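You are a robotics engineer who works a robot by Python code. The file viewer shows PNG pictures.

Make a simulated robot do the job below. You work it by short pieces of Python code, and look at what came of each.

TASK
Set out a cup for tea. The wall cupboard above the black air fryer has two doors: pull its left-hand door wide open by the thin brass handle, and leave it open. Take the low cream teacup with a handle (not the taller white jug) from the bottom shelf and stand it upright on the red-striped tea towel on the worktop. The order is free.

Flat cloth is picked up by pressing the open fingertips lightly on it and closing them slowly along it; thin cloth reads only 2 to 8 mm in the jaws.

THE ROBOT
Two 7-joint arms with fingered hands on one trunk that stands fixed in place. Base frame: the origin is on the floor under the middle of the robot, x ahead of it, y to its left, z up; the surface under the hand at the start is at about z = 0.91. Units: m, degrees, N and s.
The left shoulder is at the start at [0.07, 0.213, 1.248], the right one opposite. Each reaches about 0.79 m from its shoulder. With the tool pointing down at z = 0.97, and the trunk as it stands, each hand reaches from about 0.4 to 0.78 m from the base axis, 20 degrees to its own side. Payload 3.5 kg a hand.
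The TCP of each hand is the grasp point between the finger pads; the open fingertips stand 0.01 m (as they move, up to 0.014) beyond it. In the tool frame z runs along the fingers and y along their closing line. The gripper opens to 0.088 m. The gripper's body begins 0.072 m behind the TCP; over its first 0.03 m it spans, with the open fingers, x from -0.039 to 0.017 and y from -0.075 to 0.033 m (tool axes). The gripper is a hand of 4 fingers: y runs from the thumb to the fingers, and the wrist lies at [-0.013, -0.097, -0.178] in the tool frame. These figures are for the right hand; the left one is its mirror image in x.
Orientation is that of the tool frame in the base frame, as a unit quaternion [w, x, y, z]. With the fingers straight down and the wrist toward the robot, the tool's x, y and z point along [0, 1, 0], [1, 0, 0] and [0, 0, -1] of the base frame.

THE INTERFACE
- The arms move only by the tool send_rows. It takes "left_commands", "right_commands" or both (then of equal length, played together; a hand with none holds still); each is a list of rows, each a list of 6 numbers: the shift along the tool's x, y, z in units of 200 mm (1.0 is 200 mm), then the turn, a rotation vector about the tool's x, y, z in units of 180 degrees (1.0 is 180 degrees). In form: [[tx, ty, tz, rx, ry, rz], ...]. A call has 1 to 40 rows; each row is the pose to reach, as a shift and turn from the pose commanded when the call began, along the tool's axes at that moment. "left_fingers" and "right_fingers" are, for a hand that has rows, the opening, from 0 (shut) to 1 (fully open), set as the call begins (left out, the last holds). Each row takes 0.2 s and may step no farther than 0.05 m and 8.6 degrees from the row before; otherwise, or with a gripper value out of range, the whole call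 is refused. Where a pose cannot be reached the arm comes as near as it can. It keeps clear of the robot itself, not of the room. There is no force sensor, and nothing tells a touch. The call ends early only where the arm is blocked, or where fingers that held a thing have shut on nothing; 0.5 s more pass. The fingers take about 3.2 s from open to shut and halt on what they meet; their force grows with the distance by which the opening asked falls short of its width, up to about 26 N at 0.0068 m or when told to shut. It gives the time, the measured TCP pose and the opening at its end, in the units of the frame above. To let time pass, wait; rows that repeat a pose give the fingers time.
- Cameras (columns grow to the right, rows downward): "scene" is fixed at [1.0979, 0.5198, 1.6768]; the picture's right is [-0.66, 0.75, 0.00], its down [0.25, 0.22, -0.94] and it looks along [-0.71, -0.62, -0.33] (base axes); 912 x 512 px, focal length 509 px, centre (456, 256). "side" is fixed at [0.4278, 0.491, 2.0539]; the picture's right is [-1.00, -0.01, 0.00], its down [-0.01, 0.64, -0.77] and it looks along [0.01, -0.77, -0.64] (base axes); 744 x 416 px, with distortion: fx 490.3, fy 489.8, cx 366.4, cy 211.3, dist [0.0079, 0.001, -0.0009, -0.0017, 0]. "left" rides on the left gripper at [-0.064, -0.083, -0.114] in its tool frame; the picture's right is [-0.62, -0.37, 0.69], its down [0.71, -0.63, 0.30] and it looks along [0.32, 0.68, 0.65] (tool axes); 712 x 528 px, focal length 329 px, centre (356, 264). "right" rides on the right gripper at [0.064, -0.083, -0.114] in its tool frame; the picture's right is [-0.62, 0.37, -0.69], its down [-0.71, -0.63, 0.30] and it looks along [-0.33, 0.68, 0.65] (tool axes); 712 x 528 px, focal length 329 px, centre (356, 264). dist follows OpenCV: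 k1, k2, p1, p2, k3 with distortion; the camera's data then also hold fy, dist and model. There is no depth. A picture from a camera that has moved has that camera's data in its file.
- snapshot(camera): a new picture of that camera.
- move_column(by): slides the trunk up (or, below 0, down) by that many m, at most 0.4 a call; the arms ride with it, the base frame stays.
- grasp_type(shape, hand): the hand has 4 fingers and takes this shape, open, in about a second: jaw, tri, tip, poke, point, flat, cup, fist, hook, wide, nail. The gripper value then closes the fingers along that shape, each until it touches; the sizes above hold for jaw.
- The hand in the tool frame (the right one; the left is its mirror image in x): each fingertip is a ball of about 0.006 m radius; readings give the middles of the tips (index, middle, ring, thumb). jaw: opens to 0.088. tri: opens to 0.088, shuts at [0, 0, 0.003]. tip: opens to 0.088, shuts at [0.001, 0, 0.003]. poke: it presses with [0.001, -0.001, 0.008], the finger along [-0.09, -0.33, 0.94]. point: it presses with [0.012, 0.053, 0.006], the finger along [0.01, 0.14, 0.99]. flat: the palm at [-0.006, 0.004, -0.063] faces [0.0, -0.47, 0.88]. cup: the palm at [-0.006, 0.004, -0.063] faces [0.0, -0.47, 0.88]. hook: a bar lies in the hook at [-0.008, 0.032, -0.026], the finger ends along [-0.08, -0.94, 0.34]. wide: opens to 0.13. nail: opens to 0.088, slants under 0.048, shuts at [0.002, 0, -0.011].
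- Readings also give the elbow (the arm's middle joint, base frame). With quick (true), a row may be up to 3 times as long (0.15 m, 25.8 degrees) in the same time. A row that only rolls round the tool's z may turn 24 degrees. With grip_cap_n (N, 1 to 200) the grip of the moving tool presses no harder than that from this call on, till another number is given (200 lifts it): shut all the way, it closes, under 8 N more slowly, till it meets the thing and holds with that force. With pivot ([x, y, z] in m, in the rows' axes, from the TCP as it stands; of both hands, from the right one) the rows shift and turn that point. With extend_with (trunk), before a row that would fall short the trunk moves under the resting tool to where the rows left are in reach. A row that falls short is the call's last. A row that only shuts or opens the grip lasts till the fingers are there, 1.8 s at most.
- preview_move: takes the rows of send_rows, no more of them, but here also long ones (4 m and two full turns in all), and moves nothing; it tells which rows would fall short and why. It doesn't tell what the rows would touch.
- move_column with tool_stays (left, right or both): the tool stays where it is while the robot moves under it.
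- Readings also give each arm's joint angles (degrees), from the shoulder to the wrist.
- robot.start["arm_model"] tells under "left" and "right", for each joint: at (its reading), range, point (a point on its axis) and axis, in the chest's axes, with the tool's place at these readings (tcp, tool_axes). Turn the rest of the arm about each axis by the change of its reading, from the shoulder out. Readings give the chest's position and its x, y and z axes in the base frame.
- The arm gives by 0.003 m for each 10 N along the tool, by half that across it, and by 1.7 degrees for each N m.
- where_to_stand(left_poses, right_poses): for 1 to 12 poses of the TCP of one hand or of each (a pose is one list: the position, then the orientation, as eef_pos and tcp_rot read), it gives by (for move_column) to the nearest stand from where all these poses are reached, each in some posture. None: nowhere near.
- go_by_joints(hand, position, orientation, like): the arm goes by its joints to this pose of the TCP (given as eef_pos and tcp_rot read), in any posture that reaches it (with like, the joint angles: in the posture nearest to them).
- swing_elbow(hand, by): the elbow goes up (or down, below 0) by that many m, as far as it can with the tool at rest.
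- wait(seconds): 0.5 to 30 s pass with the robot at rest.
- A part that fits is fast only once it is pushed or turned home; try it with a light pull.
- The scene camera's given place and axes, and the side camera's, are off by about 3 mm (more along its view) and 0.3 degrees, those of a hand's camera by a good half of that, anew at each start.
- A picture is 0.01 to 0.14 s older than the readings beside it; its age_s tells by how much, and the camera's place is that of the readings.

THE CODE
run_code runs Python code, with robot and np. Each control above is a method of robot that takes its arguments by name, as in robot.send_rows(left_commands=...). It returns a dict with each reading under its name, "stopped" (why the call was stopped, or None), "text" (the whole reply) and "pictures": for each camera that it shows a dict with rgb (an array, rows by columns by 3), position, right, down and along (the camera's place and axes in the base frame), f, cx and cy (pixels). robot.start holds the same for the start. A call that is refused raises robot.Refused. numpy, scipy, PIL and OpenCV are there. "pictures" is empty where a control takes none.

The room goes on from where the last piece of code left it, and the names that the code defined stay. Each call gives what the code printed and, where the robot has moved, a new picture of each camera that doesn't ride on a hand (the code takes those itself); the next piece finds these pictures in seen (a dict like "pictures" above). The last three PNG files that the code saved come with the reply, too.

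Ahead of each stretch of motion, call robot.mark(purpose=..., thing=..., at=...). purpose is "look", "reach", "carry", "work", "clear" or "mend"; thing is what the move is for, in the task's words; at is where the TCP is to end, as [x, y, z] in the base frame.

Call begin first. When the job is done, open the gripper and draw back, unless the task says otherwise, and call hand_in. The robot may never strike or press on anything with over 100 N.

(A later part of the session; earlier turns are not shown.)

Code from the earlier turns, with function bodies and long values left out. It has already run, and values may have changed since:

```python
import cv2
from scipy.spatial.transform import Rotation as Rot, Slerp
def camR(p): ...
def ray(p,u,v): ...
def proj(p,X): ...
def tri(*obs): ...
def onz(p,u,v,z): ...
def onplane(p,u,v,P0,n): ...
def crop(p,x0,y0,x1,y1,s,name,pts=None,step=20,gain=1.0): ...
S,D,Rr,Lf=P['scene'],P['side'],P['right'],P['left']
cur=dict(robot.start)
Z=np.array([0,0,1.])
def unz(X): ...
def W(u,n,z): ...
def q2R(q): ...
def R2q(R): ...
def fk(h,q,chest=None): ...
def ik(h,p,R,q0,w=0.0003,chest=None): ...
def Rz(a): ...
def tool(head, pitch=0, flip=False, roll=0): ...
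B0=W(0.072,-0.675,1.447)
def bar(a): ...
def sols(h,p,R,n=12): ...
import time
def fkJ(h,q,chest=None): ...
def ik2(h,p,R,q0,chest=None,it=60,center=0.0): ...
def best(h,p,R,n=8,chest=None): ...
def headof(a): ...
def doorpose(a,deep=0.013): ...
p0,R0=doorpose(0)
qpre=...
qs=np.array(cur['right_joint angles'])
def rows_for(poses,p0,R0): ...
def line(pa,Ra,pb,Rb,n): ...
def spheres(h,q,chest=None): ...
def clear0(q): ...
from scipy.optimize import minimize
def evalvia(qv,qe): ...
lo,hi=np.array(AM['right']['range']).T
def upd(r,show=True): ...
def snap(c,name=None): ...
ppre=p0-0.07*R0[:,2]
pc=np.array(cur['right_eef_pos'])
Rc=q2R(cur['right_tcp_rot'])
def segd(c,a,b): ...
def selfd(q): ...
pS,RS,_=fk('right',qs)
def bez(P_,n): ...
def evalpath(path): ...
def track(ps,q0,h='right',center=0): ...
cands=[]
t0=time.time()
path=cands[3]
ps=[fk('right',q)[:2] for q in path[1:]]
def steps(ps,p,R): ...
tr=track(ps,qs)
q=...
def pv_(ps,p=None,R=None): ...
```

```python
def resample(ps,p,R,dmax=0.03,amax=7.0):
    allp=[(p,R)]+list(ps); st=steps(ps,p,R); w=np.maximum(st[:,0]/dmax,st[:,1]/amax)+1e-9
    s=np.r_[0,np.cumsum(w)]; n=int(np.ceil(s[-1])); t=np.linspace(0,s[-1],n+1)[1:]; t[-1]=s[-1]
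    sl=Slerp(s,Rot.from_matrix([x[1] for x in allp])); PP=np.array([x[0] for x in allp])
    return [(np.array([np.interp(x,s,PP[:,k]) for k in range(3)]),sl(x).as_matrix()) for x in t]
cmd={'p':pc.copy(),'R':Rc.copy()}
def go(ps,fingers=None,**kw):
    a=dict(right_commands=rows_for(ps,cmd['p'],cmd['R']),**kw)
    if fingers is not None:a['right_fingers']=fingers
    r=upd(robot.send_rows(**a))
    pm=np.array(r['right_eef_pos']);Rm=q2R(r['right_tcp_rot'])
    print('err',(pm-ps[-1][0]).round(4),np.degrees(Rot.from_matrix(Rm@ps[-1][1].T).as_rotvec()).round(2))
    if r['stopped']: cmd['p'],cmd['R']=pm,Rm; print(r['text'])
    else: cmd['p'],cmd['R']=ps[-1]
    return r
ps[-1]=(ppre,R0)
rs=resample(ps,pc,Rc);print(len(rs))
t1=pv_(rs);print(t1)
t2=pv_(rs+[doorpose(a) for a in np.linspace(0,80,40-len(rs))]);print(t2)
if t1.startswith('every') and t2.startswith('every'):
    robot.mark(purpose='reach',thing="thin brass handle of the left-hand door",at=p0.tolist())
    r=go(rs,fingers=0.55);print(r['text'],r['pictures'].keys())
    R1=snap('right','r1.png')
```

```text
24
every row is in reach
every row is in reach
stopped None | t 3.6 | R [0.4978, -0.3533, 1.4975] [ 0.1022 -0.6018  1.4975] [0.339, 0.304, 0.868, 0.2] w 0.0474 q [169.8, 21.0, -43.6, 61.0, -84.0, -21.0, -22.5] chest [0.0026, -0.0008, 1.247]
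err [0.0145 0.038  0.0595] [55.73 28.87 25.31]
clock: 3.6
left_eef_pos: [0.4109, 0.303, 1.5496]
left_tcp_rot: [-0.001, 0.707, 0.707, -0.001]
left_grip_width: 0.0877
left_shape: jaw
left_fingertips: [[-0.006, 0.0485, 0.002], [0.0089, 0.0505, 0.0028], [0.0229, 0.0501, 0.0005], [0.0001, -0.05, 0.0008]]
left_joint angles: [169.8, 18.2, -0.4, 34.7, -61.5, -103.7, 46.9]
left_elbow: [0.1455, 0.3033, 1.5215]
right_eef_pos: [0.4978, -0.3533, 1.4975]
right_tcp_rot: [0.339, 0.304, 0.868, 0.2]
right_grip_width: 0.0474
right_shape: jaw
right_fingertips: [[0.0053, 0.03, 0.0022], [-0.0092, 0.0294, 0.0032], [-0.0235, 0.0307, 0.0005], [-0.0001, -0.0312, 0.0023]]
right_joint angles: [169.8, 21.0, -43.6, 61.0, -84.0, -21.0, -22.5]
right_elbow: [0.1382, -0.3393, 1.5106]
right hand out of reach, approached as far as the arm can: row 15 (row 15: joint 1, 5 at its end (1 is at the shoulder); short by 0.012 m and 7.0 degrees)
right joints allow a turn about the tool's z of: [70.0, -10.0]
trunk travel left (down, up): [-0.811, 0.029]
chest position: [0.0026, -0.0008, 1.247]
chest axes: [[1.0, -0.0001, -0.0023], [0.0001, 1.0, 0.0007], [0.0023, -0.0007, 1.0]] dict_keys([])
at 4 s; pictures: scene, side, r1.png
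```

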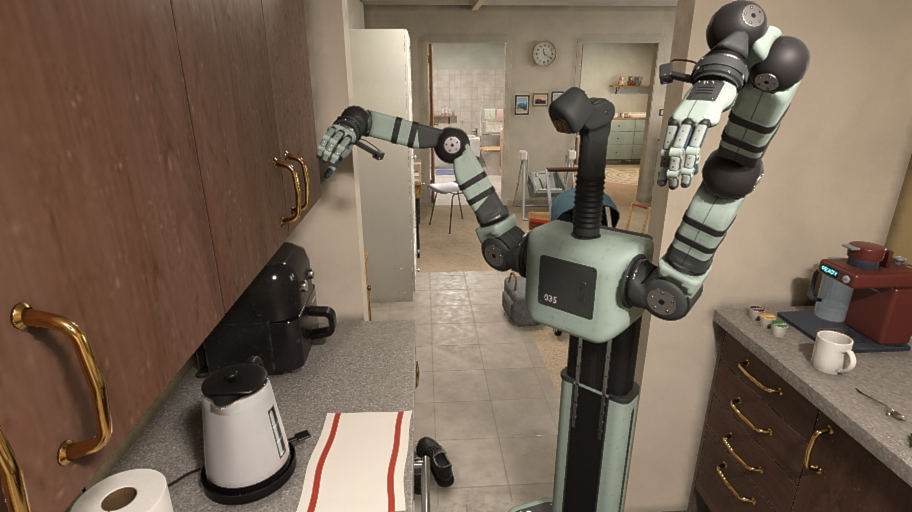

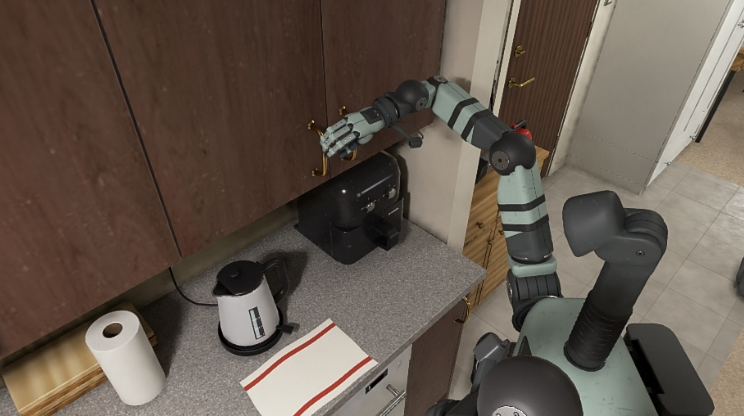

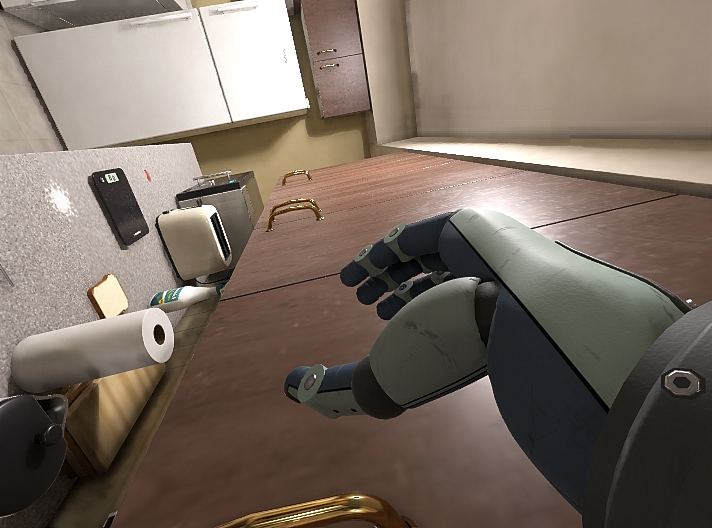

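```python
def sync():
    cmd['p']=np.array(cur['right_eef_pos']);cmd['R']=q2R(cur['right_tcp_rot'])
sync()
def go(ps,fingers=None,**kw):
    a=dict(right_commands=rows_for(ps,cmd['p'],cmd['R']),**kw)
    if fingers is not None:a['right_fingers']=fingers
    r=upd(robot.send_rows(**a))
    pm=np.array(r['right_eef_pos']);Rm=q2R(r['right_tcp_rot'])
    print('err',(pm-ps[-1][0]).round(4),np.degrees(Rot.from_matrix(Rm@ps[-1][1].T).as_rotvec()).round(2))
    if r['stopped'] or 'out of reach' in r['text']: sync(); print(r['text']); r['bad']=True
    else: cmd['p'],cmd['R']=ps[-1]; r['bad']=False
    return r
qs=np.array(cur['right_joint angles'])
for s in np.linspace(0,1,11):
    q=qs+(qpre-qs)*s;p,R,pts=fk('right',q);print(round(s,1),unz(p),unz(pts[5]),round(clear0(q),3),selfd(q))
# self motion
pS,RS,_=fk('right',qs)
q=qs.copy();prev=None
for k in range(90):
    J=fkJ('right',q)[3];nv=np.linalg.svd(J)[2][-1]
    if prev is None: nv*=np.sign(nv[2])
    elif nv@prev<0: nv=-nv
    prev=nv;q=q+4*nv
    for _ in range(3):
        pp,RR,pts,J=fkJ('right',q);q=q+np.degrees(np.linalg.pinv(J)@np.r_[pS-pp,cv2.Rodrigues(RS@RR.T)[0][:,0]])
    if k%8==0: print(q.round(0),pts[3])
```

```text
0.0 [ 0.1001 -0.5994  1.4982] [-0.085  -0.5627  1.5729] 0.048 (0.131, 0.145)
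0.1 [ 0.1471 -0.6374  1.4838] [-0.0479 -0.5997  1.5256] 0.02 (0.143, 0.146)
0.2 [ 0.1875 -0.6641  1.4621] [-0.009  -0.6177  1.482 ] -0.001 (0.146, 0.146)
0.3 [ 0.2214 -0.6767  1.437 ] [ 0.0273 -0.6184  1.4477] -0.01 (0.149, 0.147)
0.4 [ 0.2465 -0.6749  1.4144] [ 0.0563 -0.6052  1.4259] 0.011 (0.152, 0.147)
0.5 [ 0.2594 -0.6624  1.3993] [ 0.0736 -0.583   1.4173] 0.031 (0.155, 0.147)
0.6 [ 0.2567 -0.6454  1.3942] [ 0.0761 -0.5564  1.4199] 0.051 (0.157, 0.147)
0.7 [ 0.2361 -0.6303  1.3983] [ 0.0629 -0.5292  1.4294] 0.063 (0.159, 0.147)
0.8 [ 0.1969 -0.6212  1.4088] [ 0.0349 -0.5032  1.4404] 0.07 (0.16, 0.146)
0.9 [ 0.1396 -0.6187  1.4229] [-0.005  -0.4787  1.4485] 0.032 (0.159, 0.146)
1.0 [ 0.0648 -0.6192  1.4378] [-0.053  -0.4545  1.4504] 0.045 (0.156, 0.145)
[171.  22. -42.  62. -82. -23. -24.] [ 0.1343 -0.3402  1.5073]
[178.  28. -27.  70. -64. -36. -35.] [ 0.1029 -0.3637  1.5005]
[184.  35. -14.  76. -42. -44. -49.] [ 0.0797 -0.3892  1.4856]
[188.  43.  -2.  79. -18. -48. -64.] [ 0.0694 -0.4138  1.4655]
[187.  50.  13.  80.   5. -49. -78.] [ 0.0733 -0.4348  1.4441]
[182.  56.  30.  79.  27. -47. -92.] [ 0.089  -0.4495  1.4253]
[ 172.   60.   50.   75.   45.  -43. -103.] [ 0.111  -0.4571  1.4107]
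[ 160.   61.   72.   71.   61.  -38. -113.] [ 0.1354 -0.4588  1.4   ]
[ 147.   60.   95.   66.   74.  -30. -122.] [ 0.1609 -0.4555  1.392 ]
[ 136.   57.  118.   60.   86.  -19. -129.] [ 0.1874 -0.4473  1.3865]
[ 127.   52.  141.   53.   96.   -4. -134.] [ 0.2132 -0.4338  1.3845]
[ 123.   45.  162.   45.  106.   14. -138.] [ 0.2342 -0.4161  1.3882]
at 4 s; pictures: none, as the robot has not moved
```

```python
def spheres(h,q,chest=None):
    p,R,pts,_=fkJ(h,q,chest); sx=1 if h=='right' else -1; w=cur[h+'_grip_width']/2+.006
    L=[([0.005,w,0],.01),([-.023,w,0],.01),([0,-w,0],.01),([0.005,.025+w/2,-.04],.013),([-.025,.025+w/2,-.04],.013),([-.01,.015,-.08],.03),([-.01,-.03,-.11],.04),([0,-.035,-.06],.02),([-.013,-.065,-.135],.045),([.064,-.083,-.114],.03)]
    out=[(p+R@(np.array(a)*[sx,1,1]),r) for a,r in L]
    out+=[(pts[5],.045),(pts[4],.045),(pts[3],.055),((pts[3]+pts[4])/2,.045)]
    return out
qe,e,m=ik2('right',ppre,R0,[155,80,80,121,62,21,-143]);print(qe)
def cost(qv):
    L,A,c,tc=evalvia(qv,qe)
    return L+0.1*A+300*(np.maximum(0,0.055-c[1:-1])**2).sum()+0.0003*(np.linalg.norm(qv-qs)+np.linalg.norm(qv-qe))
outs=[]
for q0 in [[165,45,0,100,0,-30,-80.],[165,60,50,90,45,-30,-100.],[165,20,-30,100,-50,0,-60.]]:
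    o=minimize(lambda x:cost(x*50),np.array(q0)/50,bounds=list(zip((lo+5)/50,(hi-5)/50)),method='SLSQP',options=dict(maxiter=60,eps=1e-3))
    qv=o.x*50;L,A,c,tc=evalvia(qv,qe);print(round(o.fun,3),qv.round(1),round(L,3),np.degrees(A).round(),c,'\n',unz(tc)[::2]);outs.append(qv)
```

```text
[ 155.2135   80.723    80.0778  121.2768   62.1208   21.3492 -144.1232]
0.641 [165.   27.4   3.3  64.9 -38.9 -40.4 -50.7] 0.398 90.0 [0.0524 0.05   0.0538 0.056  0.0547 0.0613 0.074  0.0538 0.0575 0.0706
 0.0848 0.0562 0.0483] 
 [[ 0.1001 -0.5994  1.4982]
 [ 0.1508 -0.6126  1.4973]
 [ 0.1972 -0.608   1.4975]
 [ 0.2359 -0.5861  1.4996]
 [ 0.2582 -0.6118  1.466 ]
 [ 0.2074 -0.6104  1.4379]
 [ 0.0651 -0.6184  1.438 ]]
0.64 [165.   27.    2.7  64.8 -38.8 -39.7 -46.5] 0.4 88.0 [0.0524 0.0504 0.0542 0.0561 0.0547 0.0612 0.0737 0.0531 0.0569 0.0701
 0.0848 0.0563 0.0483] 
 [[ 0.1001 -0.5994  1.4982]
 [ 0.1509 -0.6124  1.4979]
 [ 0.1975 -0.608   1.4982]
 [ 0.2367 -0.5865  1.4999]
 [ 0.2588 -0.6129  1.4646]
 [ 0.2079 -0.6109  1.4366]
 [ 0.0651 -0.6184  1.438 ]]
0.641 [165.   26.    1.9  64.7 -38.3 -39.7 -45.8] 0.402 88.0 [0.0524 0.0503 0.0541 0.0567 0.0554 0.062  0.0748 0.0536 0.0575 0.0704
 0.0846 0.0567 0.0483] 
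 [[ 0.1001 -0.5994  1.4982]
 [ 0.1509 -0.613   1.4981]
 [ 0.1978 -0.6093  1.4978]
 [ 0.2376 -0.5885  1.4979]
 [ 0.2598 -0.6142  1.461 ]
 [ 0.2088 -0.6111  1.4344]
 [ 0.0651 -0.6184  1.438 ]]
at 4 s; pictures: none, as the robot has not moved
```

```python
qv=np.array([163,28,5,67,-35,-39,-50.]);print(evalvia(qv,qe)[2])
pv,Rv,_=fk('right',qv)
robot.mark(purpose='reach',thing="thin brass handle of the left-hand door",at=p0.tolist())
r=upd(robot.go_by_joints(hand='right',position=pv.tolist(),orientation=R2q(Rv),like=qv.tolist()));sync()
qn=np.array(cur['right_joint angles'])
cl=[round(clear0(qn+(qe-qn)*s),3) for s in np.linspace(0,1,21)];print(cl)
if min(cl)>0.03:
    r=upd(robot.go_by_joints(hand='right',position=ppre.tolist(),orientation=R2q(R0),like=qe.tolist()));sync()
    print(r['text'])
R2=snap('right','r2.png')
```

```text
[0.0524 0.0491 0.05   0.0443 0.0412 0.0481 0.0621 0.0473 0.0592 0.0725
 0.0856 0.0559 0.0483]
stopped None | t 6.2 | R [0.5942, -0.2432, 1.4744] [ 0.2482 -0.5921  1.4744] [0.323, 0.26, 0.891, 0.185] w 0.0474 q [163.9, 27.7, 4.1, 68.1, -35.3, -38.2, -49.9] chest [0.0036, -0.0005, 1.2477]
[np.float64(0.064), np.float64(0.058), np.float64(0.052), np.float64(0.05), np.float64(0.051), np.float64(0.054), np.float64(0.058), np.float64(0.064), np.float64(0.067), np.float64(0.071), np.float64(0.075), np.float64(0.079), np.float64(0.084), np.float64(0.087), np.float64(0.086), np.float64(0.084), np.float64(0.068), np.float64(0.052), np.float64(0.04), np.float64(0.037), np.float64(0.047)]
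stopped None | t 8.9 | R [0.4842, -0.3905, 1.4387] [ 0.0663 -0.6185  1.4387] [0.669, 0.23, 0.668, -0.23] w 0.0474 q [168.2, -15.7, -66.3, 120.8, -71.1, 23.7, -103.3] chest [0.0032, 0.0, 1.2476]
clock: 8.9
left_eef_pos: [0.4108, 0.3053, 1.5491]
left_tcp_rot: [-0.001, 0.707, 0.707, -0.001]
left_grip_width: 0.0877
left_shape: jaw
left_fingertips: [[-0.006, 0.0485, 0.002], [0.0089, 0.0505, 0.0028], [0.0229, 0.0501, 0.0005], [0.0001, -0.05, 0.0008]]
left_joint angles: [169.8, 18.2, -0.5, 34.7, -61.5, -103.6, 46.9]
left_elbow: [0.148, 0.3064, 1.5204]
right_eef_pos: [0.4842, -0.3905, 1.4387]
right_tcp_rot: [0.669, 0.23, 0.668, -0.23]
right_grip_width: 0.0474
right_shape: jaw
right_fingertips: [[0.0053, 0.03, 0.0022], [-0.0092, 0.0294, 0.0032], [-0.0235, 0.0307, 0.0005], [-0.0001, -0.0312, 0.0023]]
right_joint angles: [168.2, -15.7, -66.3, 120.8, -71.1, 23.7, -103.3]
right_elbow: [0.1403, -0.1549, 1.531]
trunk travel left (down, up): [-0.811, 0.029]
chest position: [0.0032, 0.0, 1.2476]
chest axes: [[1.0, 0.0, -0.0021], [0.0, 1.0, -0.0002], [0.0021, 0.0002, 1.0]]
at 9 s; pictures: scene, side, r2.png
```

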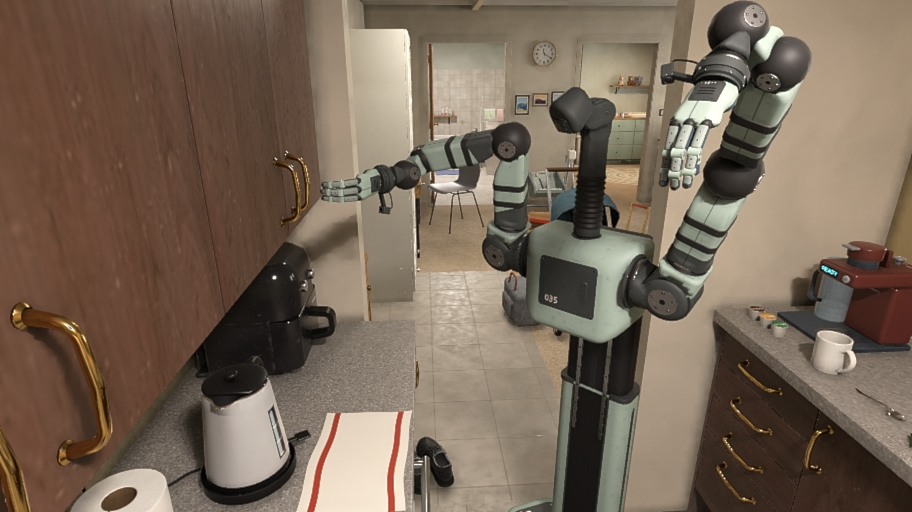

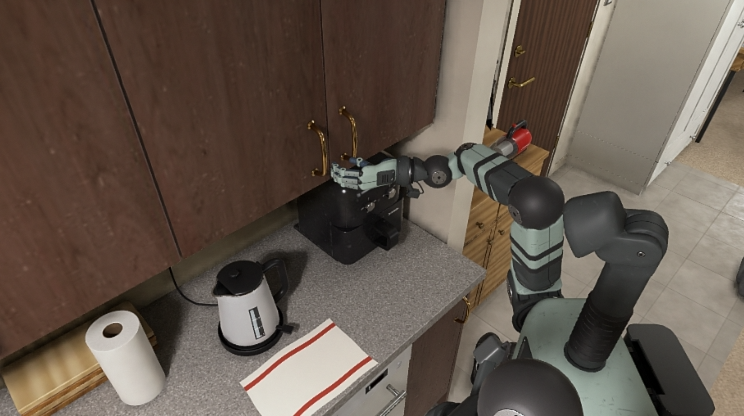

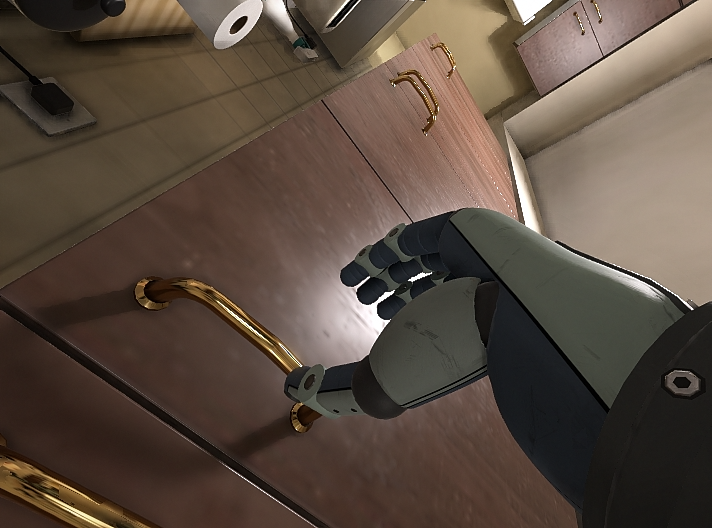

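```python
qs=np.array(cur['right_joint angles'])
def selfmotion(pS,RS,q0,n=80,sg=1,chest=None):
    q=np.array(q0,float);prev=None;out=[]
    for _ in range(30):
        pp,RR,pts,J=fkJ('right',q,chest);dq=np.degrees(np.linalg.pinv(J)@np.r_[pS-pp,cv2.Rodrigues(RS@RR.T)[0][:,0]]);q=q+dq*min(1,5/(1e-9+abs(dq).max()))
    for k in range(n):
        J=fkJ('right',q,chest)[3];nv=np.linalg.svd(J)[2][-1]
        if prev is None: nv*=sg*np.sign(nv[2])
        elif nv@prev<0: nv=-nv
        prev=nv;q=q+4*nv
        for _ in range(3):
            pp,RR,pts,J=fkJ('right',q,chest);q=q+np.degrees(np.linalg.pinv(J)@np.r_[pS-pp,cv2.Rodrigues(RS@RR.T)[0][:,0]])
        out.append(np.r_[q,pts[3]])
    return np.array(out)
print(selfmotion(ppre,R0,qs)[::6].round(2))
print(selfmotion(p0,R0,qs)[::6].round(2))
for pit in (0,10,20):
    for dz in (0,0.028):
        ch=np.array(cur['chest position'])+[0,0,dz]
        print(pit,dz,[selfmotion(p,tool(-38,pit,True),qs,chest=ch)[:,0].max().round(1) for p in (ppre,p0)])
print(pv_([doorpose(a) for a in np.linspace(0,95,20)]))
print('L top',tri((S,274.5,162),(D,310.5,124),(Rr,378,183.5),(R2,302,418)))
print('L bot',tri((S,281.7,221.5),(D,314.3,171.7),(Rr,306.5,227.5),(R2,151,294)))
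crop(R2,100,230,400,460,4,'a.png',pts=[B0,B0-0.03*Z,B0+0.03*Z,W(.072,-.715,1.383),W(.072,-.715,1.511)])
```

```text
[[ 169.81  -14.51  -63.88  120.83  -68.71   23.19 -104.02    0.14   -0.16
     1.53]
 [ 180.55   -7.52  -50.89  122.    -54.22   19.34 -107.92    0.09   -0.2
     1.54]
 [ 189.82    1.98  -39.18  122.93  -39.02   16.32 -112.46    0.04   -0.24
     1.54]
 [ 197.42   13.4   -28.73  123.55  -23.26   14.26 -117.44    0.01   -0.29
     1.53]
 [ 203.35   26.13  -19.17  123.87   -7.18   13.25 -122.66   -0.01   -0.35
     1.5 ]
 [ 207.5    39.63   -9.84  123.85    8.98   13.31 -127.94   -0.01   -0.4
     1.46]
 [ 209.23   53.31    0.36  123.51   24.87   14.42 -133.09    0.01   -0.45
     1.42]
 [ 206.47   65.85   13.33  122.91   39.39   16.37 -137.68    0.04   -0.48
     1.37]
 [ 196.91   74.36   30.02  122.31   49.81   18.34 -140.82    0.07   -0.49
     1.34]
 [ 183.04   78.51   47.98  121.9    55.81   19.7  -142.56    0.09   -0.5
     1.33]
 [ 167.75   80.41   65.9   121.61   59.66   20.66 -143.63    0.1    -0.5
     1.32]
 [ 152.     81.14   83.7   121.37   62.66   21.45 -144.44    0.11   -0.5
     1.31]
 [ 136.15   81.07  101.47  121.13   65.47   22.22 -145.17    0.12   -0.5
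     1.31]
 [ 120.47   80.15  119.3   120.86   68.58   23.12 -145.95    0.13   -0.5
     1.3 ]]
[[ 161.93   -5.68  -61.34  105.41  -63.82   25.38  -98.17    0.18   -0.21
     1.53]
 [ 171.87    1.74  -48.38  107.11  -50.81   19.41 -104.89    0.13   -0.24
     1.54]
 [ 180.41   11.36  -36.6   108.47  -36.94   14.76 -112.29    0.09   -0.29
     1.53]
 [ 187.36   22.6   -25.82  109.41  -22.39   11.61 -120.15    0.06   -0.34
     1.52]
 [ 192.59   34.9   -15.55  109.9    -7.45   10.03 -128.22    0.05   -0.39
     1.49]
 [ 195.67   47.72   -4.92  109.9     7.48   10.03 -136.29    0.05   -0.43
     1.45]
 [ 195.26   60.17    7.55  109.45   21.65   11.49 -143.95    0.06   -0.47
     1.4 ]
 [ 188.92   70.12   23.38  108.76   33.16   13.77 -150.16    0.08   -0.49
     1.36]
 [ 177.     75.82   41.35  108.17   40.47   15.77 -154.09    0.1    -0.49
     1.34]
 [ 162.6    78.56   59.54  107.74   45.02   17.25 -156.52    0.11   -0.5
     1.32]
 [ 147.35   79.76   77.6   107.4    48.34   18.44 -158.29    0.12   -0.5
     1.31]
 [ 131.85   79.98   95.59  107.07   51.26   19.57 -159.82    0.13   -0.5
     1.3 ]
 [ 116.43   79.32  113.6   106.72   54.26   20.81 -161.4     0.14   -0.5
     1.29]
 [ 101.51   77.5   131.76  106.25   57.94   22.45 -163.31    0.15   -0.5
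     1.28]]
0 0 [np.float64(209.2), np.float64(196.0)]
0 0.028 [np.float64(211.7), np.float64(197.4)]
10 0 [np.float64(214.6), np.float64(198.5)]
10 0.028 [np.float64(336.0), np.float64(202.2)]
20 0 [np.float64(349.1), np.float64(202.4)]
20 0.028 [np.float64(362.3), np.float64(339.1)]
right hand would fall short: row 5, 6, 7, 8, 9, 10, 11, 12, 13, 14, 15, 16, 17, 18, 19, 20 (row 5: joint 1, 5 at its end (1 is at the shoulder); short by 0.004 m and 0.0 degrees; another posture of the arm reaches the last pose; with extend_with the robot looks for a place from which the rows are in reach)
L top (array([ 0.5572, -0.4562,  1.5077]), [0.0041, 0.0025, 0.0019, 0.0028])
L bot (array([ 0.5565, -0.4561,  1.3795]), [0.005, 0.0037, 0.002, 0.0046])
at 9 s; pictures: scene, side, a.png
```

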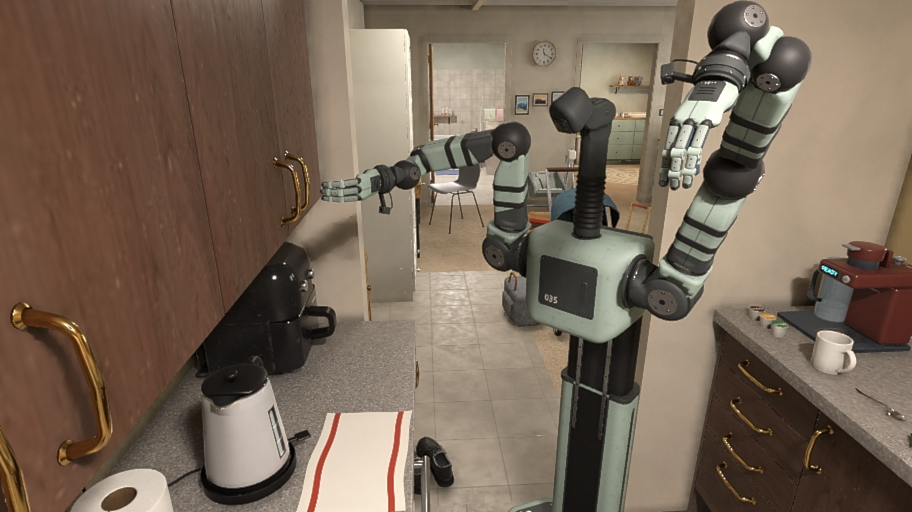

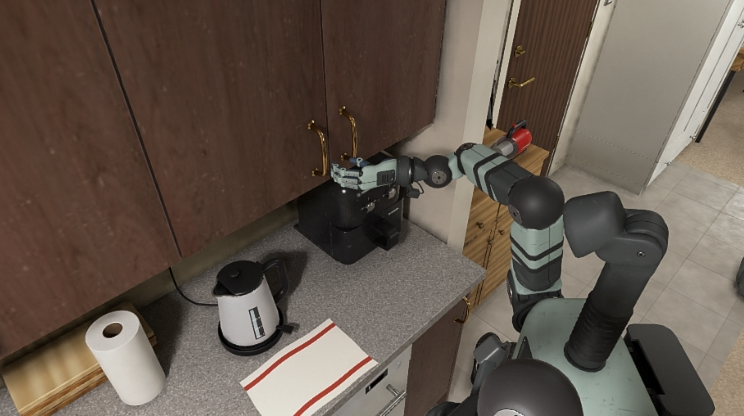

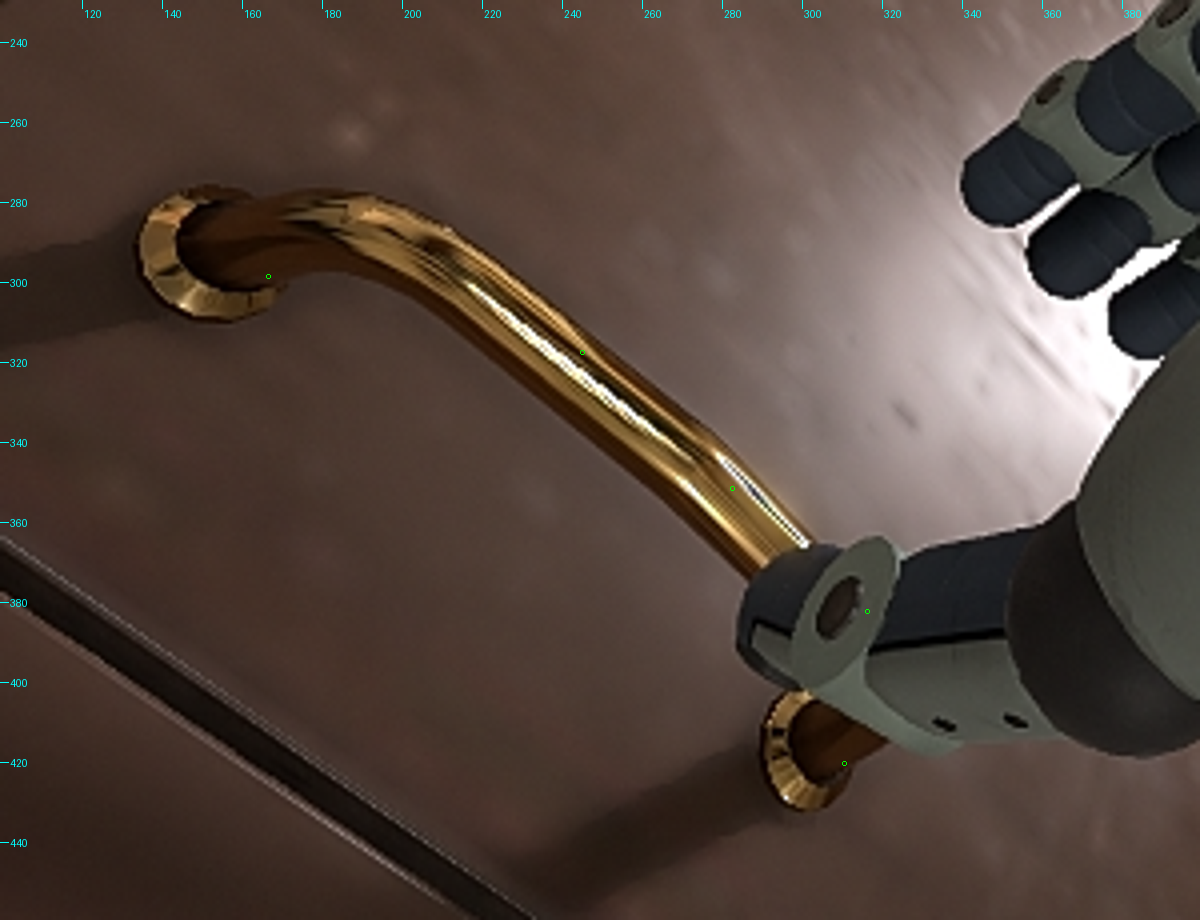

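```python
for nm,qq in (('taken',qs),('asked',qe)):
    print(nm,[round(float(clear0(qn+(qq-qn)*s)),3) for s in np.linspace(0,1,15)])
    print([round(float(fk('right',qn+(qq-qn)*s)[0][2]),3) for s in np.linspace(0,1,15)])
B0=W(0.071,-0.675,1.444)
# feasibility of q3 values along the arc
def ikfix(p,R,q0,q3,chest):
    idx=[0,1,3,4,5,6];q=np.array(q0,float);q[2]=q3
    for _ in range(40):
        pp,RR,pts,J=fkJ('right',q,chest);e=np.r_[p-pp,cv2.Rodrigues(R@RR.T)[0][:,0]]
        if np.linalg.norm(e)<1e-4:break
        dq=np.degrees(np.linalg.lstsq(J[:,idx],e,rcond=1e-3)[0]);q[idx]+=dq*min(1,15/abs(dq).max())
    return q,np.linalg.norm(e),np.minimum(q-lo,hi-q).min(),pts[3]
out=[]
for dz in (0.028,-0.05,-0.12,-0.2):
  ch=np.array(cur['chest position'])+[0,0,dz]
  for a in (0,10,20,30,45):
    bst=[]
    for phi in (-45,-30,-15,0,15,30,45,60,75,90):
      for pit in (-20,0):
        R=tool(-45-a+phi,pit,True);p=bar(a)+0.013*R[:,2]
        q,e,m,el=ikfix(p,R,[180,20,0,90,0,0,-110],0,ch)
        if e<1e-3:bst.append((round(m,1),phi,pit,q.round(0),el.round(2)))
    bst.sort(key=lambda x:-x[0]);print(dz,a,bst[0])
```

```text
taken [0.065, 0.065, 0.065, 0.067, 0.071, 0.071, 0.07, 0.07, 0.07, 0.067, 0.05, 0.033, 0.025, 0.031, 0.05]
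[1.476, 1.453, 1.432, 1.413, 1.397, 1.384, 1.374, 1.369, 1.367, 1.37, 1.377, 1.387, 1.402, 1.419, 1.44]
asked [0.065, 0.056, 0.051, 0.052, 0.057, 0.065, 0.07, 0.076, 0.082, 0.088, 0.087, 0.073, 0.051, 0.037, 0.048]
[1.476, 1.47, 1.464, 1.458, 1.451, 1.445, 1.439, 1.435, 1.432, 1.43, 1.43, 1.431, 1.433, 1.436, 1.439]
0.028 0 (np.float64(6.9), -45, 0, array([163.,  -2.,   0., 101.,  56.,  14., -66.]), array([ 0.18, -0.2 ,  1.55]))
0.028 10 (np.float64(6.3), -45, 0, array([162., -17.,   0., 101.,  63.,  -2., -57.]), array([ 0.19, -0.13,  1.54]))
0.028 20 (np.float64(-0.4), -45, -20, array([164., -23.,   0.,  89.,  64., -32., -53.]), array([ 0.17, -0.1 ,  1.53]))
0.028 30 (np.float64(-6.8), -45, -20, array([153., -30.,   0.,  70.,  88., -43., -67.]), array([ 0.21, -0.07,  1.49]))
0.028 45 (np.float64(-23.5), -15, -20, array([170., -47.,   0.,  82.,  55., -56., -48.]), array([0.13, 0.  , 1.47]))
-0.05 0 (np.float64(7.4), 45, -20, array([163.,  45.,   0.,  46., -56., -62., -88.]), array([ 0.16, -0.42,  1.39]))
-0.05 10 (np.float64(4.3), -45, 0, array([166., -14.,   0.,  88.,  64.,  -7., -73.]), array([ 0.17, -0.14,  1.47]))
-0.05 20 (np.float64(3.8), -45, -20, array([161., -19.,   0.,  66.,  78., -34., -77.]), array([ 0.19, -0.12,  1.45]))
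-0.05 30 (np.float64(-5.4), -30, -20, array([168., -28.,   0.,  74.,  70., -43., -70.]), array([ 0.15, -0.07,  1.45]))
-0.05 45 (np.float64(-17.4), 0, -20, array([182., -40.,   0.,  83.,  37., -52., -51.]), array([ 0.09, -0.02,  1.42]))
-0.12 0 (np.float64(9.3), -45, -20, array([161.,   0.,   0.,  51.,  58., -27., -95.]), array([ 0.2 , -0.21,  1.4 ]))
-0.12 10 (np.float64(10.2), -45, -20, array([158.,  -8.,   0.,  46.,  74., -31., -97.]), array([ 0.21, -0.17,  1.39]))
-0.12 20 (np.float64(0.2), -30, -20, array([170., -16.,   0.,  64.,  64., -37., -85.]), array([ 0.15, -0.13,  1.4 ]))
-0.12 30 (np.float64(-5.1), -30, 0, array([163., -28.,   0.,  62.,  80., -28., -93.]), array([ 0.18, -0.07,  1.37]))
-0.12 45 (np.float64(-17.3), 0, 0, array([177., -40.,   0.,  73.,  56., -40., -77.]), array([ 0.11, -0.02,  1.35]))
-0.2 0 (np.float64(13.0), -45, 0, array([ 157.,   -1.,    0.,   39.,   57.,  -17., -112.]), array([ 0.21, -0.21,  1.31]))
-0.2 10 (np.float64(-1.8), -30, 0, array([ 172.,   -6.,    0.,   62.,   52.,  -17., -101.]), array([ 0.14, -0.18,  1.33]))
-0.2 20 (np.float64(5.4), -30, 0, array([ 165.,  -16.,    0.,   49.,   69.,  -24., -106.]), array([ 0.17, -0.13,  1.31]))
-0.2 30 (np.float64(-1.2), -15, 0, array([ 171.,  -23.,    0.,   56.,   65.,  -31., -100.]), array([ 0.14, -0.1 ,  1.31]))
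-0.2 45 (np.float64(-10.5), 90, -20, array([180.,  13.,   0.,  58., -51., -48., -61.]), array([ 0.1 , -0.28,  1.34]))
at 9 s; pictures: none, as the robot has not moved
```

```python
pc=np.array(cur['right_eef_pos']);Rc=q2R(cur['right_tcp_rot'])
def dp(a,hd,pit=0,deep=0.013,roll=0):
    R=tool(hd,pit,True,roll);return bar(a)+deep*R[:,2]+0.009*R[:,0],R
for hd in (-55,-65,-75,-85,-95):
  for pit in (0,-12):
    p,R=dp(0,hd,pit)
    tr=track(line(pc,Rc,p,R,10),qs);q=tr[-1][0]
    sm=selfmotion(p,R,q,n=60);k=sm[:,9].argmax()
    print(hd,pit,q.round(0),fk('right',q)[2][3].round(3),'maxq1',sm[:,0].max().round(1),'top',sm[k].round(2)[[0,2,8,9]])
    if pit==0: print(sm[::8].round(2)[:,[0,1,2,4,8,9]].tolist())
```

```text
-55 0 [156. -23. -63. 112. -42.  30. -75.] [ 0.196 -0.121  1.5  ] maxq1 187.5 top [178.78 -28.52  -0.23   1.54]
[[158.12, -21.98, -60.17, -39.91, -0.13, 1.51], [171.28, -10.94, -41.2, -24.28, -0.17, 1.53], [180.79, 4.28, -24.54, -7.13, -0.25, 1.54], [186.31, 21.93, -9.29, 10.66, -0.33, 1.52], [187.16, 40.13, 6.66, 28.01, -0.4, 1.48], [181.08, 55.96, 26.1, 43.14, -0.45, 1.42], [167.12, 65.75, 49.32, 53.79, -0.47, 1.38], [149.02, 70.02, 73.64, 60.81, -0.48, 1.35]]
-55 -12 [157. -22. -66. 105. -47.  16. -66.] [ 0.193 -0.128  1.504] maxq1 187.3 top [179.7  -28.94  -0.22   1.54]
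-65 0 [164. -23. -45. 112. -14.  24. -68.] [ 0.168 -0.116  1.511] maxq1 181.3 top [178.39 -16.03  -0.23   1.54]
[[165.55, -21.5, -42.24, -12.08, -0.12, 1.52], [175.22, -7.03, -24.26, 4.47, -0.19, 1.54], [180.43, 10.28, -8.04, 21.73, -0.27, 1.54], [180.91, 28.31, 8.33, 38.53, -0.35, 1.51], [175.5, 44.5, 27.24, 53.53, -0.41, 1.47], [163.42, 55.7, 49.6, 65.23, -0.44, 1.42], [147.01, 61.24, 73.69, 73.78, -0.46, 1.38], [129.09, 62.54, 98.17, 80.89, -0.46, 1.35]]
-65 -12 [164. -23. -50. 106. -24.  10. -61.] [ 0.168 -0.117  1.511] maxq1 182.3 top [179.15 -18.77  -0.22   1.54]
-75 0 [165. -23. -34. 110.   7.  17. -61.] [ 0.167 -0.112  1.51 ] maxq1 174.8 top [174.09  -7.38  -0.22   1.54]
[[166.05, -21.19, -31.33, 9.11, -0.12, 1.51], [172.79, -5.75, -13.65, 26.46, -0.19, 1.54], [174.79, 11.4, 3.04, 43.75, -0.27, 1.53], [171.81, 27.99, 20.82, 59.85, -0.34, 1.51], [163.25, 41.36, 41.34, 73.73, -0.39, 1.47], [149.87, 49.52, 64.31, 85.04, -0.42, 1.42], [134.06, 52.59, 88.33, 94.86, -0.43, 1.39], [118.29, 51.11, 112.31, 105.33, -0.43, 1.36]]
-75 -12 [165. -23. -39. 104.  -4.   3. -56.] [ 0.163 -0.114  1.512] maxq1 176.6 top [176.09  -7.92  -0.22   1.54]
-85 0 [162. -23. -27. 105.  23.   8. -56.] [ 0.181 -0.11   1.503] maxq1 168.0 top [167.99  -0.81  -0.21   1.53]
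[[162.9, -21.13, -24.98, 25.28, -0.12, 1.51], [167.48, -6.06, -7.25, 43.17, -0.18, 1.53], [167.41, 9.93, 10.07, 60.38, -0.26, 1.53], [162.62, 24.56, 28.78, 76.01, -0.32, 1.5], [153.16, 35.54, 49.79, 89.72, -0.37, 1.47], [140.32, 41.48, 72.47, 102.15, -0.39, 1.43], [126.56, 42.26, 95.18, 115.37, -0.39, 1.39], [115.66, 38.21, 113.82, 133.07, -0.37, 1.37]]
-85 -12 [163. -23. -32. 100.  12.  -5. -52.] [ 0.174 -0.112  1.507] maxq1 170.3 top [170.28  -1.16  -0.22   1.53]
-95 0 [157. -23. -25.  97.  35.  -2. -54.] [ 0.205 -0.108  1.491] maxq1 160.8 top [160.67   4.33  -0.21   1.52]
[[157.39, -21.4, -22.49, 37.68, -0.11, 1.49], [160.66, -7.5, -4.53, 55.7, -0.18, 1.51], [159.61, 6.87, 13.38, 72.42, -0.24, 1.51], [154.39, 19.61, 32.6, 87.31, -0.3, 1.49], [145.4, 28.72, 53.57, 100.72, -0.33, 1.46], [134.1, 33.01, 75.36, 114.03, -0.35, 1.43], [123.32, 32.15, 95.15, 129.89, -0.34, 1.4], [116.74, 27.74, 106.72, 149.74, -0.33, 1.38]]
-95 -12 [159. -23. -29.  93.  25. -14. -50.] [ 0.196 -0.111  1.497] maxq1 163.2 top [163.05   2.22  -0.21   1.52]
at 9 s; pictures: none, as the robot has not moved
```

```python
res=[]
t0=time.time()
for u in [0.08,0.12,0.16,0.2]:
  for n in [-0.6,-0.56,-0.52]:
    for z in [1.36,1.40,1.44,1.5,1.56]:
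      for hd in [-70,-55,-40,-25]:
        for pit in (0,-20):
          R=tool(hd,pit,True);p=W(u,n,z)
          q,e,m=ik2('right',p,R,[164,60,55,115,60,15,-115])
          if e>1e-3 or m<4 or q[2]<30: continue
          path=[qs+(q-qs)*s for s in np.linspace(0,1,11)]
          tc=np.array([fkJ('right',x)[0] for x in path]);sink=min(z,pc[2])-tc[:,2].min()
          if sink>0.07: continue
          c=min(clear0(x) for x in path)
          q2,e2,_=ik2('right',p,R,qs)
          res.append((round(float(sink),3),round(float(c),3),u,n,z,hd,pit,round(float(np.linalg.norm(np.diff(tc,axis=0),axis=1).sum()),3),q.round(0).tolist(),round(float(e2),3),round(q2[2])))
res.sort()
for x in res[:30]:print(x)
print(len(res),time.time()-t0)
print([unz(fk('right',qs+(qe-qs)*s)[0]).round(3).tolist() for s in np.linspace(0,1,9)],[round(float(clear0(qs+(qe-qs)*s)),3) for s in np.linspace(0,1,15)])
```

```text
(0.011, 0.006, 0.2, -0.6, 1.56, -70, -20, 0.436, [156.0, 4.0, 49.0, 43.0, 78.0, -3.0, -115.0], 0.0, -27)
(0.021, 0.006, 0.16, -0.6, 1.56, -70, -20, 0.411, [162.0, 12.0, 52.0, 56.0, 80.0, 0.0, -112.0], 0.008, -34)
(0.033, 0.008, 0.2, -0.6, 1.56, -70, 0, 0.405, [159.0, 12.0, 52.0, 71.0, 75.0, 20.0, -110.0], 0.013, -11)
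(0.035, 0.008, 0.2, -0.6, 1.56, -55, -20, 0.416, [162.0, 18.0, 56.0, 61.0, 70.0, -4.0, -118.0], 0.0, -39)
(0.039, 0.01, 0.2, -0.56, 1.56, -55, -20, 0.426, [165.0, 17.0, 58.0, 67.0, 74.0, -4.0, -112.0], 0.022, -43)
(0.045, 0.008, 0.16, -0.6, 1.56, -70, 0, 0.399, [164.0, 19.0, 53.0, 80.0, 77.0, 21.0, -109.0], 0.033, -17)
(0.048, 0.007, 0.2, -0.6, 1.5, -70, -20, 0.383, [158.0, 13.0, 53.0, 68.0, 79.0, 6.0, -100.0], 0.008, -18)
(0.058, 0.01, 0.2, -0.6, 1.56, -40, -20, 0.433, [163.0, 29.0, 59.0, 68.0, 61.0, -10.0, -126.0], 0.0, -49)
(0.064, 0.01, 0.2, -0.6, 1.56, -55, 0, 0.43, [163.0, 26.0, 57.0, 84.0, 64.0, 20.0, -118.0], 0.033, -30)
(0.07, 0.008, 0.2, -0.6, 1.5, -70, 0, 0.381, [158.0, 16.0, 52.0, 85.0, 79.0, 26.0, -97.0], 0.074, -5)
10 1.4268810749053955
[[0.064, -0.617, 1.44], [0.1, -0.649, 1.338], [0.149, -0.644, 1.262], [0.199, -0.619, 1.226], [0.238, -0.59, 1.232], [0.253, -0.573, 1.274], [0.233, -0.575, 1.336], [0.17, -0.593, 1.398], [0.066, -0.618, 1.439]] [0.05, 0.02, 0.044, 0.05, 0.059, 0.073, 0.089, 0.103, 0.114, 0.12, 0.121, 0.116, 0.096, 0.055, 0.048]
at 9 s; pictures: none, as the robot has not moved
```

```python
for u,n,hd in [(0.095,-0.62,-70),(0.105,-0.625,-80),(0.13,-0.63,-70),(0.13,-0.63,-80),(0.16,-0.63,-60),(0.16,-0.63,-70),(0.2,-0.63,-50)]:
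    p=W(u,n,1.435);R=tool(hd,0,True)
    ln=line(pc,Rc,p,R,8);tr=track(ln,qs);q=tr[-1][0]
    sm=selfmotion(p,R,q,n=60);ok=sm[(sm[:,4]<80)];qo=ok[-1,:7]
    path=[q+(qo-q)*s for s in np.linspace(0,1,9)];tc=np.array([fkJ('right',x)[0] for x in path])
    print(u,n,hd,q.round(0),round(max(t[1] for t in tr),4),'maxq1',sm[:,0].max().round(1),'outer',ok[-1].round(2),'dev',np.abs(tc-p).max(0).round(3),'clr',round(min(clear0(x) for x in path),3));print('    ',pv_(ln))
```

```text
0.095 -0.62 -70 [170. -23. -18. 115.  20.  20. -58.] 0.0418 maxq1 182.0 outer [168.11  33.65  42.57 114.28  79.83  33.72 -87.57   0.14  -0.36   1.49] dev [0.044 0.019 0.054] clr 0.023
     right hand would fall short: row 2, 3, 4, 5, 6, 7, 8 (row 2: the arm would meet the robot's body; short by 0.004 m and 5.0 degrees; another posture of the arm reaches the last pose; with extend_with the robot looks for a place from which the rows are in reach)
0.105 -0.625 -80 [170. -23. -21. 112.  21.   4. -51.] 0.0399 maxq1 173.9 outer [165.82  16.66  32.33 105.64  79.3   25.34 -76.46   0.17  -0.28   1.52] dev [0.023 0.043 0.047] clr 0.003
     right hand would fall short: row 2, 3, 4, 5, 6, 7, 8 (row 2: the arm would meet the robot's body; short by 0.007 m and 7.0 degrees; another posture of the arm reaches the last pose; with extend_with the robot looks for a place from which the rows are in reach)
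0.13 -0.63 -70 [170. -23. -15. 110.  22.  14. -58.] 0.0318 maxq1 176.1 outer [161.58  29.71  45.28 106.82  78.87  34.78 -88.7    0.17  -0.34   1.49] dev [0.037 0.027 0.046] clr 0.043
     right hand would fall short: row 2, 3, 4, 5, 6, 7, 8 (row 2: the arm would meet the robot's body; short by 0.01 m and 5.0 degrees; another posture of the arm reaches the last pose; with extend_with the robot looks for a place from which the rows are in reach)
0.13 -0.63 -80 [169. -23.  -8. 106.  35.   5. -57.] 0.0345 maxq1 170.0 outer [161.29  14.72  34.72  99.68  79.98  25.63 -77.93   0.19  -0.27   1.51] dev [0.019 0.015 0.019] clr 0.054
     right hand would fall short: row 1, 2, 3, 4, 5, 6, 7, 8 (row 1: the arm would meet the robot's body; short by 0.004 m and 2.0 degrees; another posture of the arm reaches the last pose; with extend_with the robot looks for a place from which the rows are in reach)
0.16 -0.63 -60 [170. -23. -20. 110.   6.  20. -63.] 0.0233 maxq1 177.4 outer [ 147.3    43.3    69.85  106.54   79.81   44.02 -106.75    0.21   -0.39
    1.44] dev [0.058 0.083 0.093] clr 0.05
     right hand would fall short: row 2, 3, 4, 5, 6, 7, 8 (row 2: the arm would meet the robot's body; short by 0.012 m and 3.0 degrees; another posture of the arm reaches the last pose; with extend_with the robot looks for a place from which the rows are in reach)
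0.16 -0.63 -70 [170. -23. -15. 108.  19.  10. -56.] 0.0297 maxq1 172.3 outer [156.58  25.93  48.47 100.97  79.76  35.17 -88.87   0.2   -0.32   1.49] dev [0.034 0.028 0.049] clr 0.045
     right hand would fall short: row 1, 2, 3, 4, 5, 6, 7, 8 (row 1: the arm would meet the robot's body; short by 0.004 m and 1.0 degrees; another posture of the arm reaches the last pose; with extend_with the robot looks for a place from which the rows are in reach)
0.2 -0.63 -50 [170. -23. -24. 109.  -9.  23. -68.] 0.0095 maxq1 176.0 outer [ 115.19   47.84  113.74  103.29   79.24   53.68 -133.65    0.26   -0.41
    1.35] dev [0.058 0.222 0.174] clr 0.068
     right hand would fall short: row 2, 3, 4, 5, 6, 7, 8 (row 2: the arm would meet the robot's body; short by 0.015 m and 1.0 degrees; another posture of the arm reaches the last pose; with extend_with the robot looks for a place from which the rows are in reach)
at 9 s; pictures: scene, side
```

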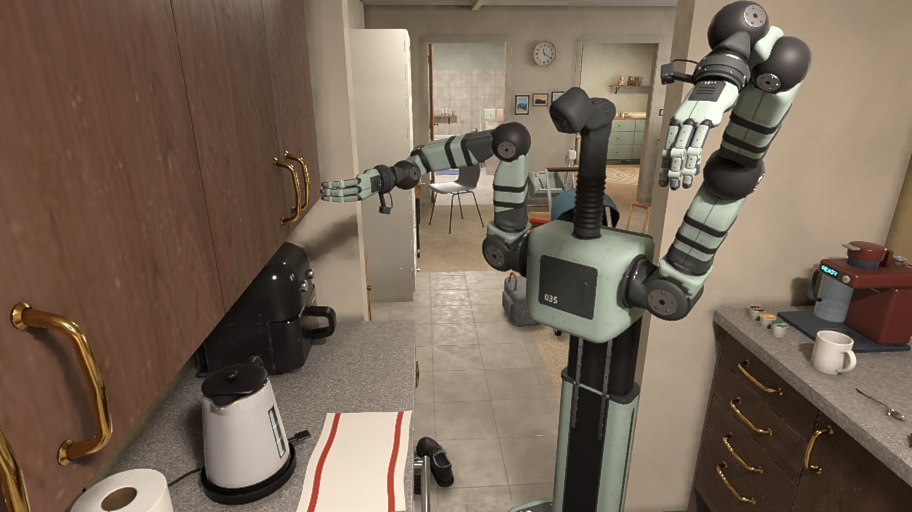

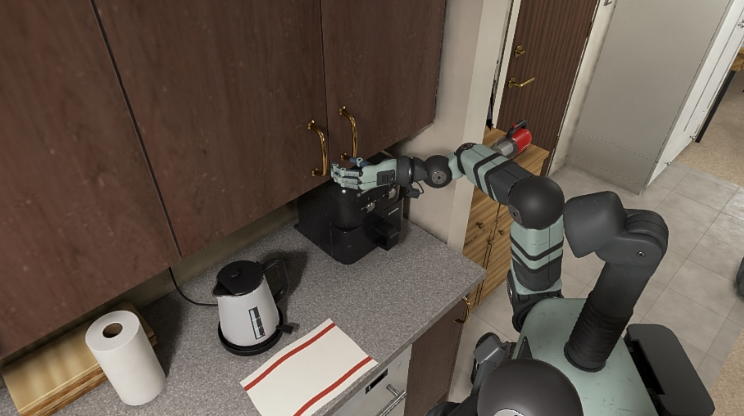

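```python
def evalmulti(Qs,k=6):
    path=[Qs[0]];sinks=[]
    for a,b in zip(Qs[:-1],Qs[1:]): path+=[a+(b-a)*s for s in np.linspace(0,1,k+1)[1:]]
    L,A,c,tc=evalpath(path)
    for i in range(len(Qs)-1):
        z=tc[i*k:i*k+k+1,2];sinks.append(min(z[0],z[-1])-z.min())
    return L,A,c,tc,np.array(sinks)
def cost(x):
    qv=x*50;L,A,c,tc,s=evalmulti([qs,qv],10)
    p,R,pts,_=fkJ('right',qv)
    L+=np.linalg.norm(p-ppre);A+=np.linalg.norm(cv2.Rodrigues(R.T@R0)[0])
    return L+0.1*A+300*(np.maximum(0,0.052-c[1:])**2).sum()+300*(np.maximum(0,s-0.025)**2).sum()
outs=[]
for q3min in (0,20,40):
  for q0 in ([160,25,q3min,80,30,-10,-80.],[160,30,q3min,60,-20,-40,-60.]):
    b=list(zip((lo+6)/50,(hi-6)/50));b[2]=(q3min/50,2.5)
    o=minimize(cost,np.array(q0)/50,bounds=b,method='SLSQP',options=dict(maxiter=60,eps=1e-3))
    qv=o.x*50;L,A,c,tc,s=evalmulti([qs,qv],10);p,R,pts,_=fkJ('right',qv)
    tr=track(line(p,R,ppre,R0,12),qv)
    print(q3min,round(o.fun,3),qv.round(0),'L',round(L,2),'A',np.degrees(A).round(),'c',c[1:].min().round(3),s,unz(p),'z',R[:,2].round(2),'el',pts[3].round(2),'->',tr[-1][0].round(0),round(max(t[1] for t in tr),4));outs.append(qv)
```

```text
0 0.914 [164.  -1.   0.  76. -32. -64. -71.] L 0.31 A 73.0 c 0.035 [0.0292] [ 0.2651 -0.4794  1.3491] z [ 0.42 -0.41 -0.81] el [ 0.18 -0.2   1.52] -> [ 170.  -14.  -64.  121.  -68.   23. -104.] 0.0063
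0 0.914 [164.  -1.   0.  76. -32. -64. -71.] L 0.31 A 72.0 c 0.035 [0.0292] [ 0.2652 -0.4794  1.3493] z [ 0.42 -0.41 -0.81] el [ 0.18 -0.2   1.52] -> [ 170.  -14.  -64.  121.  -68.   23. -104.] 0.0063
20 0.84 [164. -17.  20. 138.  59.  24. -21.] L 0.31 A 57.0 c 0.033 [0.028] [ 0.1307 -0.5387  1.2449] z [ 0.33 -0.92 -0.18] el [ 0.17 -0.12  1.51] -> [ 170.   80.   63.  122.   59.   21. -144.] 0.0002
20 0.907 [158.  36.  20.  17. -78. -86. -43.] L 0.49 A 84.0 c 0.043 [0.0326] [ 0.0608 -0.5922  1.5964] z [ 0.91 -0.14 -0.4 ] el [ 0.19 -0.38  1.47] -> [ 164.  -17.  -71.  120.  -76.   25. -102.] 0.0297
40 1.233 [164. -11.  40.  72.  42.   2. -90.] L 0.48 A 45.0 c 0.023 [0.0275] [ 0.4141 -0.4498  1.5234] z [ 0.79 -0.61 -0.  ] el [ 0.17 -0.14  1.52] -> [ 170.   80.   63.  122.   59.   21. -143.] 0.0
40 1.11 [ 161.   30.   40.    8.  -48. -108.  -66.] L 0.62 A 81.0 c 0.046 [0.0356] [ 0.0337 -0.5368  1.6564] z [ 0.92 -0.09 -0.38] el [ 0.18 -0.34  1.49] -> [ 120.   17.   57.    2.  -84. -115.  -54.] 0.3356
at 9 s; pictures: none, as the robot has not moved
```

```python
def cost(x):
    qa,qb=x[:7]*50,x[7:]*50;L,A,c,tc,s=evalmulti([qs,qa,qb],7)
    p,R,pts,_=fkJ('right',qb)
    L+=np.linalg.norm(p-ppre);A+=np.linalg.norm(cv2.Rodrigues(R.T@R0)[0])
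    return L+0.12*A+300*(np.maximum(0,np.r_[0.045,0.05,[0.06]*12]-c[1:])**2).sum()+300*(np.maximum(0,s-0.025)**2).sum()
outs=[]
t0=time.time()
for qa0,qb0 in (([164,-1,0,76,-32,-64,-71],[160,45,60,100,55,0,-120]),([162,0,-10,115,5,20,-80],[160,45,55,115,65,25,-110]),([163,20,-5,70,-35,-35,-60],[160,45,60,85,45,-20,-120]),([150,15,0,100,0,10,-110],[160,60,60,115,55,20,-130])):
    b=list(zip((lo+5)/50,(hi-5)/50))*2;b[9]=(50/50,2.5);b[1]=(-8/50,2);b[8]=(35/50,2)
    o=minimize(cost,np.r_[qa0,qb0]/50,bounds=b,method='SLSQP',options=dict(maxiter=60,eps=1e-3))
    qa,qb=o.x[:7]*50,o.x[7:]*50;L,A,c,tc,s=evalmulti([qs,qa,qb],14)
    print(round(o.fun,3),qa.round(0),qb.round(0),'L',round(L,2),'A',np.degrees(A).round(),'c',c[1:].min().round(3),c.argmin(),s,unz(tc[[7,14,21,28]]).round(2).tolist(),fk('right',qa)[1][:,2].round(2),fk('right',qb)[1][:,2].round(2));outs.append((qa,qb))
print(time.time()-t0)
```

```text
0.68 [165.  -8. -41.  80. -68. -32. -62.] [ 165.   50.   50.   87.   54.  -29. -136.] L 0.33 A 67.0 c 0.038 2 [0.0029 0.0251] [[0.15, -0.6, 1.4], [0.19, -0.57, 1.4], [0.24, -0.63, 1.37], [0.16, -0.61, 1.41]] [ 0.64 -0.38 -0.67] [ 0.75 -0.31 -0.58]
0.5 [ 164.   13.   -9.  130.  -79.   87. -167.] [ 165.   88.   50.  135.   22.   54. -160.] L 0.28 A 63.0 c 0.037 2 [0.0053 0.0163] [[0.16, -0.6, 1.43], [0.16, -0.57, 1.44], [0.17, -0.56, 1.43], [0.07, -0.61, 1.44]] [ 0.56 -0.76  0.32] [ 0.64 -0.72  0.24]
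0.68 [165.  -8. -42.  80. -68. -31. -62.] [ 165.   50.   50.   87.   53.  -29. -135.] L 0.33 A 66.0 c 0.038 2 [0.0029 0.0251] [[0.15, -0.6, 1.41], [0.19, -0.57, 1.4], [0.25, -0.63, 1.38], [0.17, -0.6, 1.41]] [ 0.65 -0.37 -0.66] [ 0.76 -0.3  -0.58]
0.501 [ 164.   12.   -9.  129.  -79.   87. -167.] [ 165.   89.   50.  135.   20.   52. -165.] L 0.28 A 64.0 c 0.037 2 [0.0069 0.0152] [[0.16, -0.6, 1.43], [0.16, -0.57, 1.44], [0.17, -0.57, 1.43], [0.07, -0.61, 1.44]] [ 0.56 -0.76  0.33] [ 0.66 -0.71  0.26]
16.752995491027832
at 9 s; pictures: none, as the robot has not moved
```

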